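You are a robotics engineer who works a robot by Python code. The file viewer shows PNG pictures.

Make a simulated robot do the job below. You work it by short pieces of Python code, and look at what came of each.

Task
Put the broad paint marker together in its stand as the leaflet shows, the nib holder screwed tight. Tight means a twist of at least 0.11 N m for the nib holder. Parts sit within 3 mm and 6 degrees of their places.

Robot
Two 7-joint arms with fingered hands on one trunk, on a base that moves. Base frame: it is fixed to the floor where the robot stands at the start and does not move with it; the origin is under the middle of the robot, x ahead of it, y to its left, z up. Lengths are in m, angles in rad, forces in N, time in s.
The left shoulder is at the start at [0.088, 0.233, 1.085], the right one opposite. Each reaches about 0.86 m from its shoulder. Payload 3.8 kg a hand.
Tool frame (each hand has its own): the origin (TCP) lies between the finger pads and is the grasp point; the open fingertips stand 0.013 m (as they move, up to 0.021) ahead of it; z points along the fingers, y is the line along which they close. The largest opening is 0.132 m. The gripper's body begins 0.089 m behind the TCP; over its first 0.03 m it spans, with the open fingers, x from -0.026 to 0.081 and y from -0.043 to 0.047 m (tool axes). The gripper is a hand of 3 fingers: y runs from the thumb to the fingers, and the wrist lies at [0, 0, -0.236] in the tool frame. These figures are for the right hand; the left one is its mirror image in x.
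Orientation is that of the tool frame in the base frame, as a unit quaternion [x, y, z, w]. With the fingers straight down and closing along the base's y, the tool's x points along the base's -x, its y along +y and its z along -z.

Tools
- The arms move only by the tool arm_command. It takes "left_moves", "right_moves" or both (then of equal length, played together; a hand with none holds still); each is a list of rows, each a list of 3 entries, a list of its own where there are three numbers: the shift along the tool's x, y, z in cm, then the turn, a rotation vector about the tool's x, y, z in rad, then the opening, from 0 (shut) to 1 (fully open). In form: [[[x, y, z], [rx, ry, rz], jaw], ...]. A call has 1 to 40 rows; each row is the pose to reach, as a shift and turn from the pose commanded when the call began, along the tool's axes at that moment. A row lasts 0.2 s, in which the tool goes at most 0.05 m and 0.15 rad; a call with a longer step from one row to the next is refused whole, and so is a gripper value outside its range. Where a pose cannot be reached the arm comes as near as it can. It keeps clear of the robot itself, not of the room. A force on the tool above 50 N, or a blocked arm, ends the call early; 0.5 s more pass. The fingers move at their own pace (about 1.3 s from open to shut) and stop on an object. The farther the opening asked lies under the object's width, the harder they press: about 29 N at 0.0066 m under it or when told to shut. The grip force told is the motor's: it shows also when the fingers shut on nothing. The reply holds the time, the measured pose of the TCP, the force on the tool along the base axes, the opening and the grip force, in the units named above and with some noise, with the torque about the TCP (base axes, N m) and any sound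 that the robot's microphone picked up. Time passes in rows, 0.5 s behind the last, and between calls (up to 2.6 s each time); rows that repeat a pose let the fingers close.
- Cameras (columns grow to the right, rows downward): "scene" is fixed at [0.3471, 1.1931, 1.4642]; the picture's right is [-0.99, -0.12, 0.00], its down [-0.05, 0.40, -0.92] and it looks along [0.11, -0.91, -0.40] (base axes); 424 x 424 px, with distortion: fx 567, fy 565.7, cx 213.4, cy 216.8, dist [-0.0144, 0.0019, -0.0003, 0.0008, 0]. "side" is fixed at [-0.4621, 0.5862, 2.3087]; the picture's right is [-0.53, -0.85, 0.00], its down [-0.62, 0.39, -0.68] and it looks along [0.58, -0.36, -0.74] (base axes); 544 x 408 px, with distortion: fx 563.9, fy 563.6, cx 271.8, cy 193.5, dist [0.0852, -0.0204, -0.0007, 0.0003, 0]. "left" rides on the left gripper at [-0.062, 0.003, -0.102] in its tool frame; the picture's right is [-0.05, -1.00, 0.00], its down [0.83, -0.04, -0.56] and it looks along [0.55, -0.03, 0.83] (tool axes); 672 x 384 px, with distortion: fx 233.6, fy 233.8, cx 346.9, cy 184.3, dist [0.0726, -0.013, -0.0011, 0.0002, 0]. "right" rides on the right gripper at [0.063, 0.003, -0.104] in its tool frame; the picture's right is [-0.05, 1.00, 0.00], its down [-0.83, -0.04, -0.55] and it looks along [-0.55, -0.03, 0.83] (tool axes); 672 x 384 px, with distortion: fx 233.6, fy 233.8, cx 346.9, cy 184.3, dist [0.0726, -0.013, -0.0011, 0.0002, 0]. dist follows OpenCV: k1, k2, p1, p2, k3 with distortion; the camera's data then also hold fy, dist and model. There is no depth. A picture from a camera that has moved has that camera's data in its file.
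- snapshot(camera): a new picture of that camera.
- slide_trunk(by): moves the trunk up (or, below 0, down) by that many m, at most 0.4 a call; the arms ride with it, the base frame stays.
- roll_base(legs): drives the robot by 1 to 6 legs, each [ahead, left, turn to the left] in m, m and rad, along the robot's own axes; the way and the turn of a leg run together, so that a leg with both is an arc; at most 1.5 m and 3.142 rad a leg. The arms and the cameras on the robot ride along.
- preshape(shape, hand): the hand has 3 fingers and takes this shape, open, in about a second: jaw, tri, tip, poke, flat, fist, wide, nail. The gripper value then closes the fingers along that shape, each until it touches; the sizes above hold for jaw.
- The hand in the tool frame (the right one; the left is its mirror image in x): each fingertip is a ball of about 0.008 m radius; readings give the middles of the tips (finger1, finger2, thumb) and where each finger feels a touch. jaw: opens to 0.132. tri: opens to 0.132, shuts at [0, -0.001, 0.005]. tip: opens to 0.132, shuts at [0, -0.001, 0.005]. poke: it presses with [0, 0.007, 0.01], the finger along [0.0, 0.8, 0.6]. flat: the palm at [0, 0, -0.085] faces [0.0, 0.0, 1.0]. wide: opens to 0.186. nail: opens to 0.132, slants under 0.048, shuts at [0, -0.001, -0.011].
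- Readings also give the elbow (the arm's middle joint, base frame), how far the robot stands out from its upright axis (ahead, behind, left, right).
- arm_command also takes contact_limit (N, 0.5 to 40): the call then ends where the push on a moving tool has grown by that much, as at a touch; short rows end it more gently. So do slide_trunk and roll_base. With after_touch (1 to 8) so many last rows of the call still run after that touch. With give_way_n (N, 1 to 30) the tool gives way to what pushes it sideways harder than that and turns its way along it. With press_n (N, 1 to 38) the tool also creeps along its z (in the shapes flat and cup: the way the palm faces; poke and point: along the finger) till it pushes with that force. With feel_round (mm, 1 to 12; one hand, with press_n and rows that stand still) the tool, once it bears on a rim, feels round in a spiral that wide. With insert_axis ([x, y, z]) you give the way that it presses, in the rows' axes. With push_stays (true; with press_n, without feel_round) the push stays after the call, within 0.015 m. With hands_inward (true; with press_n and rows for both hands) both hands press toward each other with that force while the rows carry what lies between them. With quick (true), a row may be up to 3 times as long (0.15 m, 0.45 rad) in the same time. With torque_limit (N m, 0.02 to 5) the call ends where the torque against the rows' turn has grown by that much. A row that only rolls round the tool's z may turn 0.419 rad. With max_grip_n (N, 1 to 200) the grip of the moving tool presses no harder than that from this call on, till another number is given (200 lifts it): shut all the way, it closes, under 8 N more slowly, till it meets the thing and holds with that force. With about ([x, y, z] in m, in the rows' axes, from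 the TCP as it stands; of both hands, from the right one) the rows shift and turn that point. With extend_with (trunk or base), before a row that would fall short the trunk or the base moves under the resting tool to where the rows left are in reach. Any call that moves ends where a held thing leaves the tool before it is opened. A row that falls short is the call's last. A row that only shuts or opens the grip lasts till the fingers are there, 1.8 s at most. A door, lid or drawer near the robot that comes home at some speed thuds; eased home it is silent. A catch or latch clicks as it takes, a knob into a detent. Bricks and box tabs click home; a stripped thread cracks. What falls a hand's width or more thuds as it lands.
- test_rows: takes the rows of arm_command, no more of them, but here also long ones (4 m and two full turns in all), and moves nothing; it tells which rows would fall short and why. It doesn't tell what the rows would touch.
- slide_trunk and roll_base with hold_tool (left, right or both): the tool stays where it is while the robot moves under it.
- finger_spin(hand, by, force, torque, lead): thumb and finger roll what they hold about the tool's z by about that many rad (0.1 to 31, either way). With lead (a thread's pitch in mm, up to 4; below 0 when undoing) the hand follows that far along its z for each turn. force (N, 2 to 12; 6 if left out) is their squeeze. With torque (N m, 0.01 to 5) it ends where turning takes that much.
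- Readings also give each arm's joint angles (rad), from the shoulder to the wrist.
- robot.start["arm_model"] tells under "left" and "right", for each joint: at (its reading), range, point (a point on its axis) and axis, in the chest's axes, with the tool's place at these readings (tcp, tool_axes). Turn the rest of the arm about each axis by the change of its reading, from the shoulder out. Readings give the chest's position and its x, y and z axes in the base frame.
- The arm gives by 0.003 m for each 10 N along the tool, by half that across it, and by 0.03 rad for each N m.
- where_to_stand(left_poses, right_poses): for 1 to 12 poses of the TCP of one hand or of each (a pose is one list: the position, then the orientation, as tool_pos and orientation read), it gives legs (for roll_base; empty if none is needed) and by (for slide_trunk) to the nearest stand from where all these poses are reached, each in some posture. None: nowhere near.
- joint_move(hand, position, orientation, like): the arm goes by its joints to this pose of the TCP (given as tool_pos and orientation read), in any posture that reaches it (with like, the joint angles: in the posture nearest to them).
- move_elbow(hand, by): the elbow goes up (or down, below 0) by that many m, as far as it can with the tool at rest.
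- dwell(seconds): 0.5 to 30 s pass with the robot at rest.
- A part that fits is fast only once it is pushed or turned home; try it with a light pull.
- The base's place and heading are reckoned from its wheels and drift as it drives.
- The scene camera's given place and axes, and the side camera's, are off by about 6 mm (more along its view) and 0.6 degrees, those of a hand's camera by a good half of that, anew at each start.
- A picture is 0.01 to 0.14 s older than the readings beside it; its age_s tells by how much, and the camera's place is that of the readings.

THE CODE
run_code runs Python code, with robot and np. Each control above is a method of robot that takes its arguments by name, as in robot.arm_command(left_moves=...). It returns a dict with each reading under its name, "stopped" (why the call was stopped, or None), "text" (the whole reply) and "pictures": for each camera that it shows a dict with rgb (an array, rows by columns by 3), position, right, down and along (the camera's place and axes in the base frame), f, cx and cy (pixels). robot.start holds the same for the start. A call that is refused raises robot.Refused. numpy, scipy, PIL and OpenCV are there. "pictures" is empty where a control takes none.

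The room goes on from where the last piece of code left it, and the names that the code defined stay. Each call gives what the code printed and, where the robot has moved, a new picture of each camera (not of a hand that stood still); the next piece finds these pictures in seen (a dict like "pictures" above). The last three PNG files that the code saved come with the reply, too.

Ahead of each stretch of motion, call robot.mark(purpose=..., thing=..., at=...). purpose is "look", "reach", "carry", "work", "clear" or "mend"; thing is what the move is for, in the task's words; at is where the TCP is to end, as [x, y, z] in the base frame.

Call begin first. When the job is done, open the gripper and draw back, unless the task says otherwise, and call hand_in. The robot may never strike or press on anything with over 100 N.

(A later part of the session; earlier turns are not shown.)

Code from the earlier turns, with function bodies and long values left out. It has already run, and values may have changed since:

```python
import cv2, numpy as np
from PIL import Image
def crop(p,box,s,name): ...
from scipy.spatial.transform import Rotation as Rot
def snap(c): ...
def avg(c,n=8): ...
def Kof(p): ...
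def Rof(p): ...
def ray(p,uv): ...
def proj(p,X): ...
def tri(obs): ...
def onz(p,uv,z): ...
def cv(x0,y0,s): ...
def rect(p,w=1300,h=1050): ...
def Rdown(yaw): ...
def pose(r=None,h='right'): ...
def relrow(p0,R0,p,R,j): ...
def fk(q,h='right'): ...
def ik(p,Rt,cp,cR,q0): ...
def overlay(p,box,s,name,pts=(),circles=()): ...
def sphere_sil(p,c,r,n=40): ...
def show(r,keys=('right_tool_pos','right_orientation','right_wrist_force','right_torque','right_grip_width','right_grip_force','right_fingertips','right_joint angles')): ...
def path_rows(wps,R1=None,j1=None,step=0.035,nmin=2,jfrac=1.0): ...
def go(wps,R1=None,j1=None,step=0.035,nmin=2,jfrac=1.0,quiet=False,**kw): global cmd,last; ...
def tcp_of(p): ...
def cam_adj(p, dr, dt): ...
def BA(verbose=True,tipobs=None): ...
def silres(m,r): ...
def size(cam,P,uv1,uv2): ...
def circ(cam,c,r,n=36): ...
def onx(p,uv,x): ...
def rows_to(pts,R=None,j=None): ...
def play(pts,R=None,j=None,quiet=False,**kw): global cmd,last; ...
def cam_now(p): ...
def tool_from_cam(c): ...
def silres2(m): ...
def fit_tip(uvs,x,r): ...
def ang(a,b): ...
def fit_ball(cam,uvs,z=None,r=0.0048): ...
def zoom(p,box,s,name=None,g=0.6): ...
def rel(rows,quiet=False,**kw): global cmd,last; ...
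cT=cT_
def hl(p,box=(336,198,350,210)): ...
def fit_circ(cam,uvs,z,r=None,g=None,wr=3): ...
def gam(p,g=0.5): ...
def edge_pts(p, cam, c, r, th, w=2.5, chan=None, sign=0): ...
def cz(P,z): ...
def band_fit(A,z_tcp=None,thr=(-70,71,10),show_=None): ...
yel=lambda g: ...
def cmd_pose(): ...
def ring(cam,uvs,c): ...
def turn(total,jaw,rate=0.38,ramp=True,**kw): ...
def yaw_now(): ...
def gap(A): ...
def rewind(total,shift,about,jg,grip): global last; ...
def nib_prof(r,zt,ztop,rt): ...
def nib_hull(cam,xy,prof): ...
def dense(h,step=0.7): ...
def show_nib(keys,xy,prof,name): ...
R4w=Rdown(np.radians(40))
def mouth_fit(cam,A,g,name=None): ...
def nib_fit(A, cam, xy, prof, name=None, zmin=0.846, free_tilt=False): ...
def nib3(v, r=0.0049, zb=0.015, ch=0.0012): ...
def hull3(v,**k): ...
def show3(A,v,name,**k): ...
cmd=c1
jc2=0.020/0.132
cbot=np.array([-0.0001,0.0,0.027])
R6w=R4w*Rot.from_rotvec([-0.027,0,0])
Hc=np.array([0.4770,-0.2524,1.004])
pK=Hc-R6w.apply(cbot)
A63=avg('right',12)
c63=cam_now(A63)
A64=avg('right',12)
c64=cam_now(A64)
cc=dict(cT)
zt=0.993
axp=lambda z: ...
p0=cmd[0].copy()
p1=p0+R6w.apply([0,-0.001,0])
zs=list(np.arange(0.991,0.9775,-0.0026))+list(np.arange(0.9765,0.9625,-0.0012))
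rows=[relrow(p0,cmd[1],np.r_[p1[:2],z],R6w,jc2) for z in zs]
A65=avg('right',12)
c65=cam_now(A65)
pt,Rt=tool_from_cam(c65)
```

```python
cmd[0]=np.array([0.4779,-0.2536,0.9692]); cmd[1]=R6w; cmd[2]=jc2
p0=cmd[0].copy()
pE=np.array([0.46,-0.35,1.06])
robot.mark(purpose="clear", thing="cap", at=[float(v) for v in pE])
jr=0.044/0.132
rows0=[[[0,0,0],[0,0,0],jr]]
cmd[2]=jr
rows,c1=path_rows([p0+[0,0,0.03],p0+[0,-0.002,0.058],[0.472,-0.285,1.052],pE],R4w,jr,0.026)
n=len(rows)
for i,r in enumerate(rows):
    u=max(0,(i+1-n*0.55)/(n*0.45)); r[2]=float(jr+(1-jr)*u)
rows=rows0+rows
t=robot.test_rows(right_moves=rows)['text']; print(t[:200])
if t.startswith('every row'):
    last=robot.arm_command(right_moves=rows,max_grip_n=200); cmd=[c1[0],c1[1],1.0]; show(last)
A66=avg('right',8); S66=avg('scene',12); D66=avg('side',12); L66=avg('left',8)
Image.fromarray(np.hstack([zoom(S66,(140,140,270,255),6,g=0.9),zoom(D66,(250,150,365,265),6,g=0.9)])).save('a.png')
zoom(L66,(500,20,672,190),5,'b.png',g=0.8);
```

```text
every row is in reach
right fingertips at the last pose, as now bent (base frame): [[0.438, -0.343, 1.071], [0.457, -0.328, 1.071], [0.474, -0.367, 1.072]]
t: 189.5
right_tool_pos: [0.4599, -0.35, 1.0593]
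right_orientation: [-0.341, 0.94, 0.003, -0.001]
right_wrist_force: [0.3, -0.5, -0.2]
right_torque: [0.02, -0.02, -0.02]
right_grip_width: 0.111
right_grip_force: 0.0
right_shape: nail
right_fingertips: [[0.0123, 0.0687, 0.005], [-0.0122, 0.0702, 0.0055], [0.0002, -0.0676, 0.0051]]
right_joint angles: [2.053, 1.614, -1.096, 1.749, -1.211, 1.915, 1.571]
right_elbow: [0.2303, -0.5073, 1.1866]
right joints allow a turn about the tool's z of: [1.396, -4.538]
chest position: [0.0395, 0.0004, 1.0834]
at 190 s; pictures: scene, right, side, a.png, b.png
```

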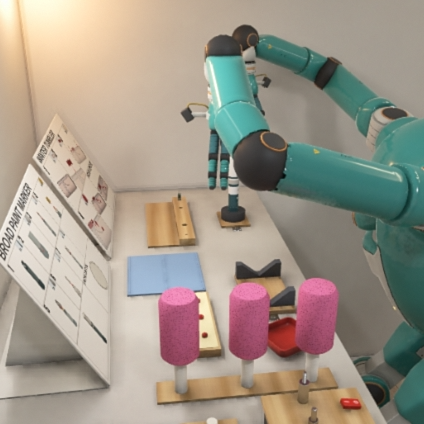

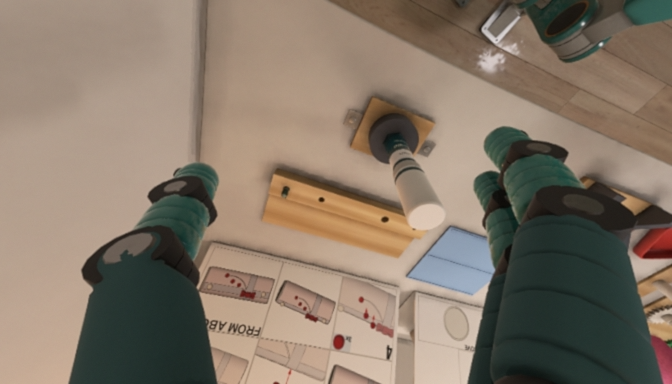

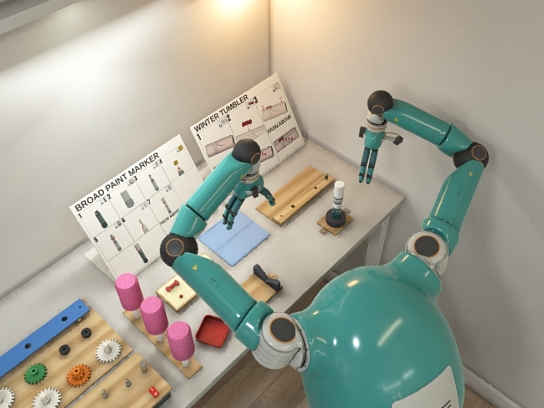

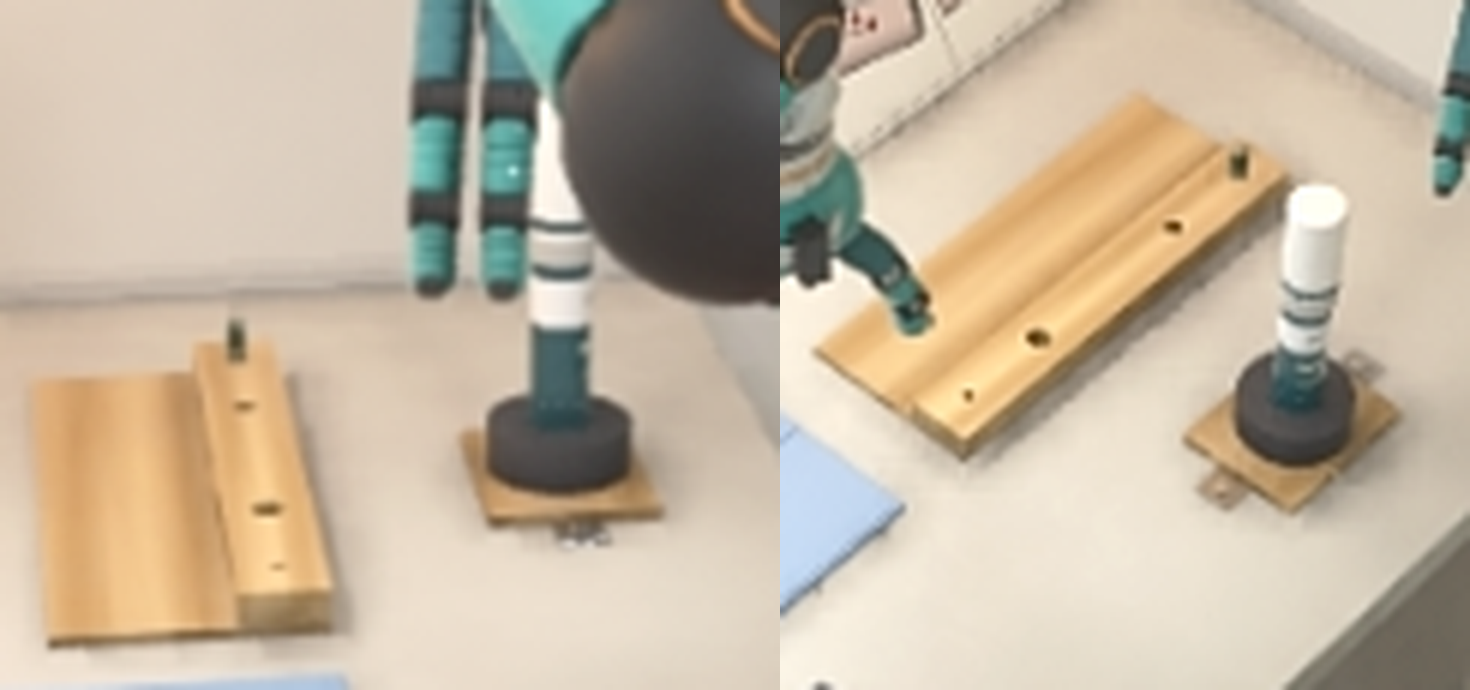

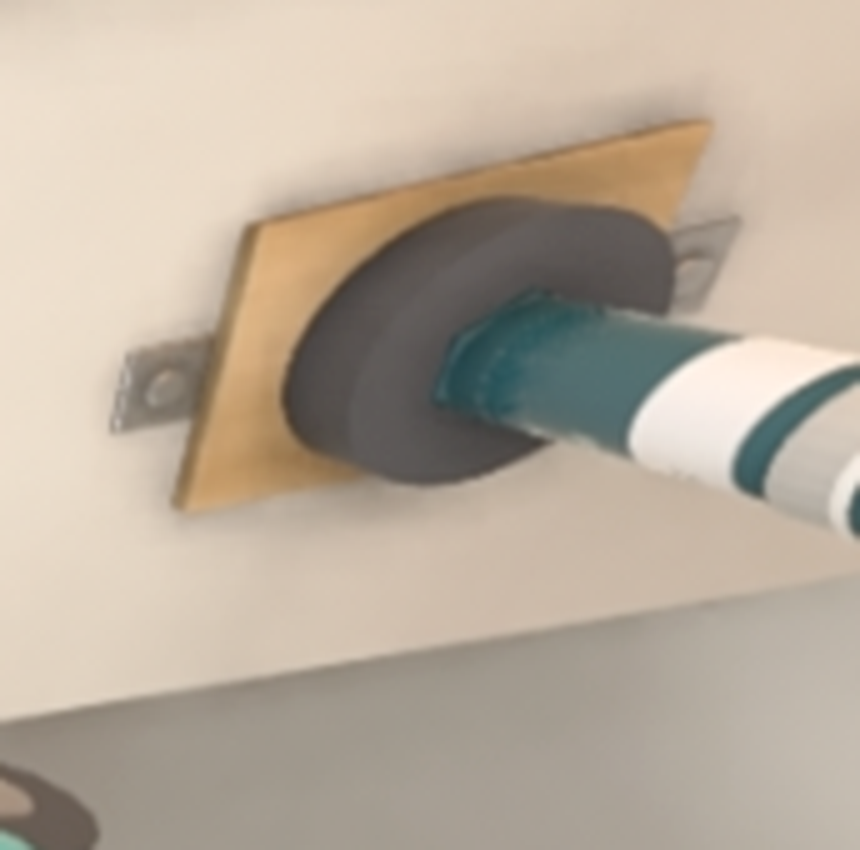

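```python
c66=cam_now(A66)
Hc2=np.array([0.4768,-0.2527,0])
overlay(gam(A66),(350,90,470,245),6,'a.png',circles=[circ(c66,cz(Hc2,1.0055),0.015),circ(c66,cz(Hc2,0.943),0.016),circ(c66,cz(Hc2,0.9245),0.0138)])
s0=robot.start['pictures']
Image.fromarray(np.vstack([np.hstack([s0['side']['rgb'],D66['rgb']]),np.pad(np.hstack([s0['scene']['rgb'],S66['rgb']]),((0,0),(0,240),(0,0)))])).save('b.png')
```

```text
at 190 s; pictures: a.png, b.png
```

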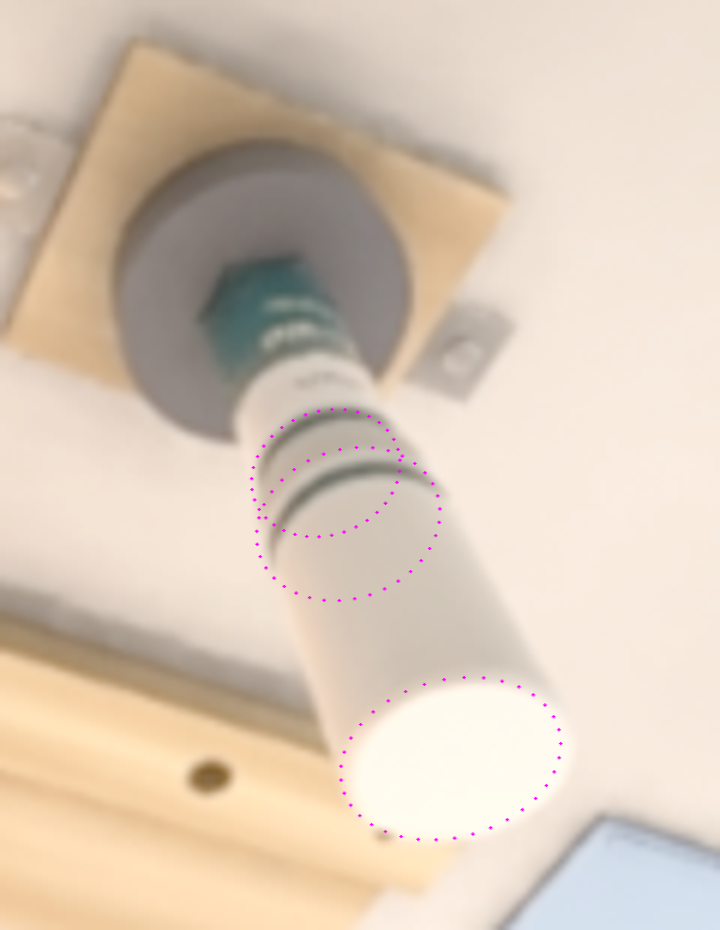

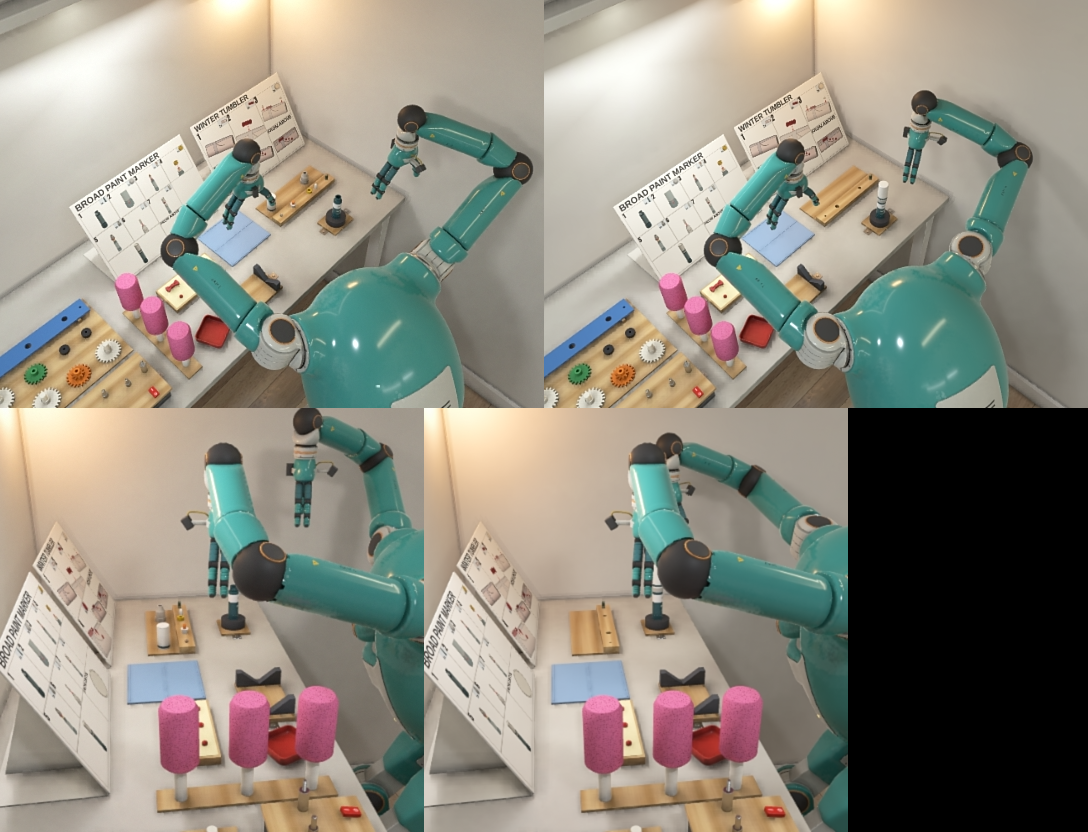

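Request:
hand_in()

```text
Handed in.
```

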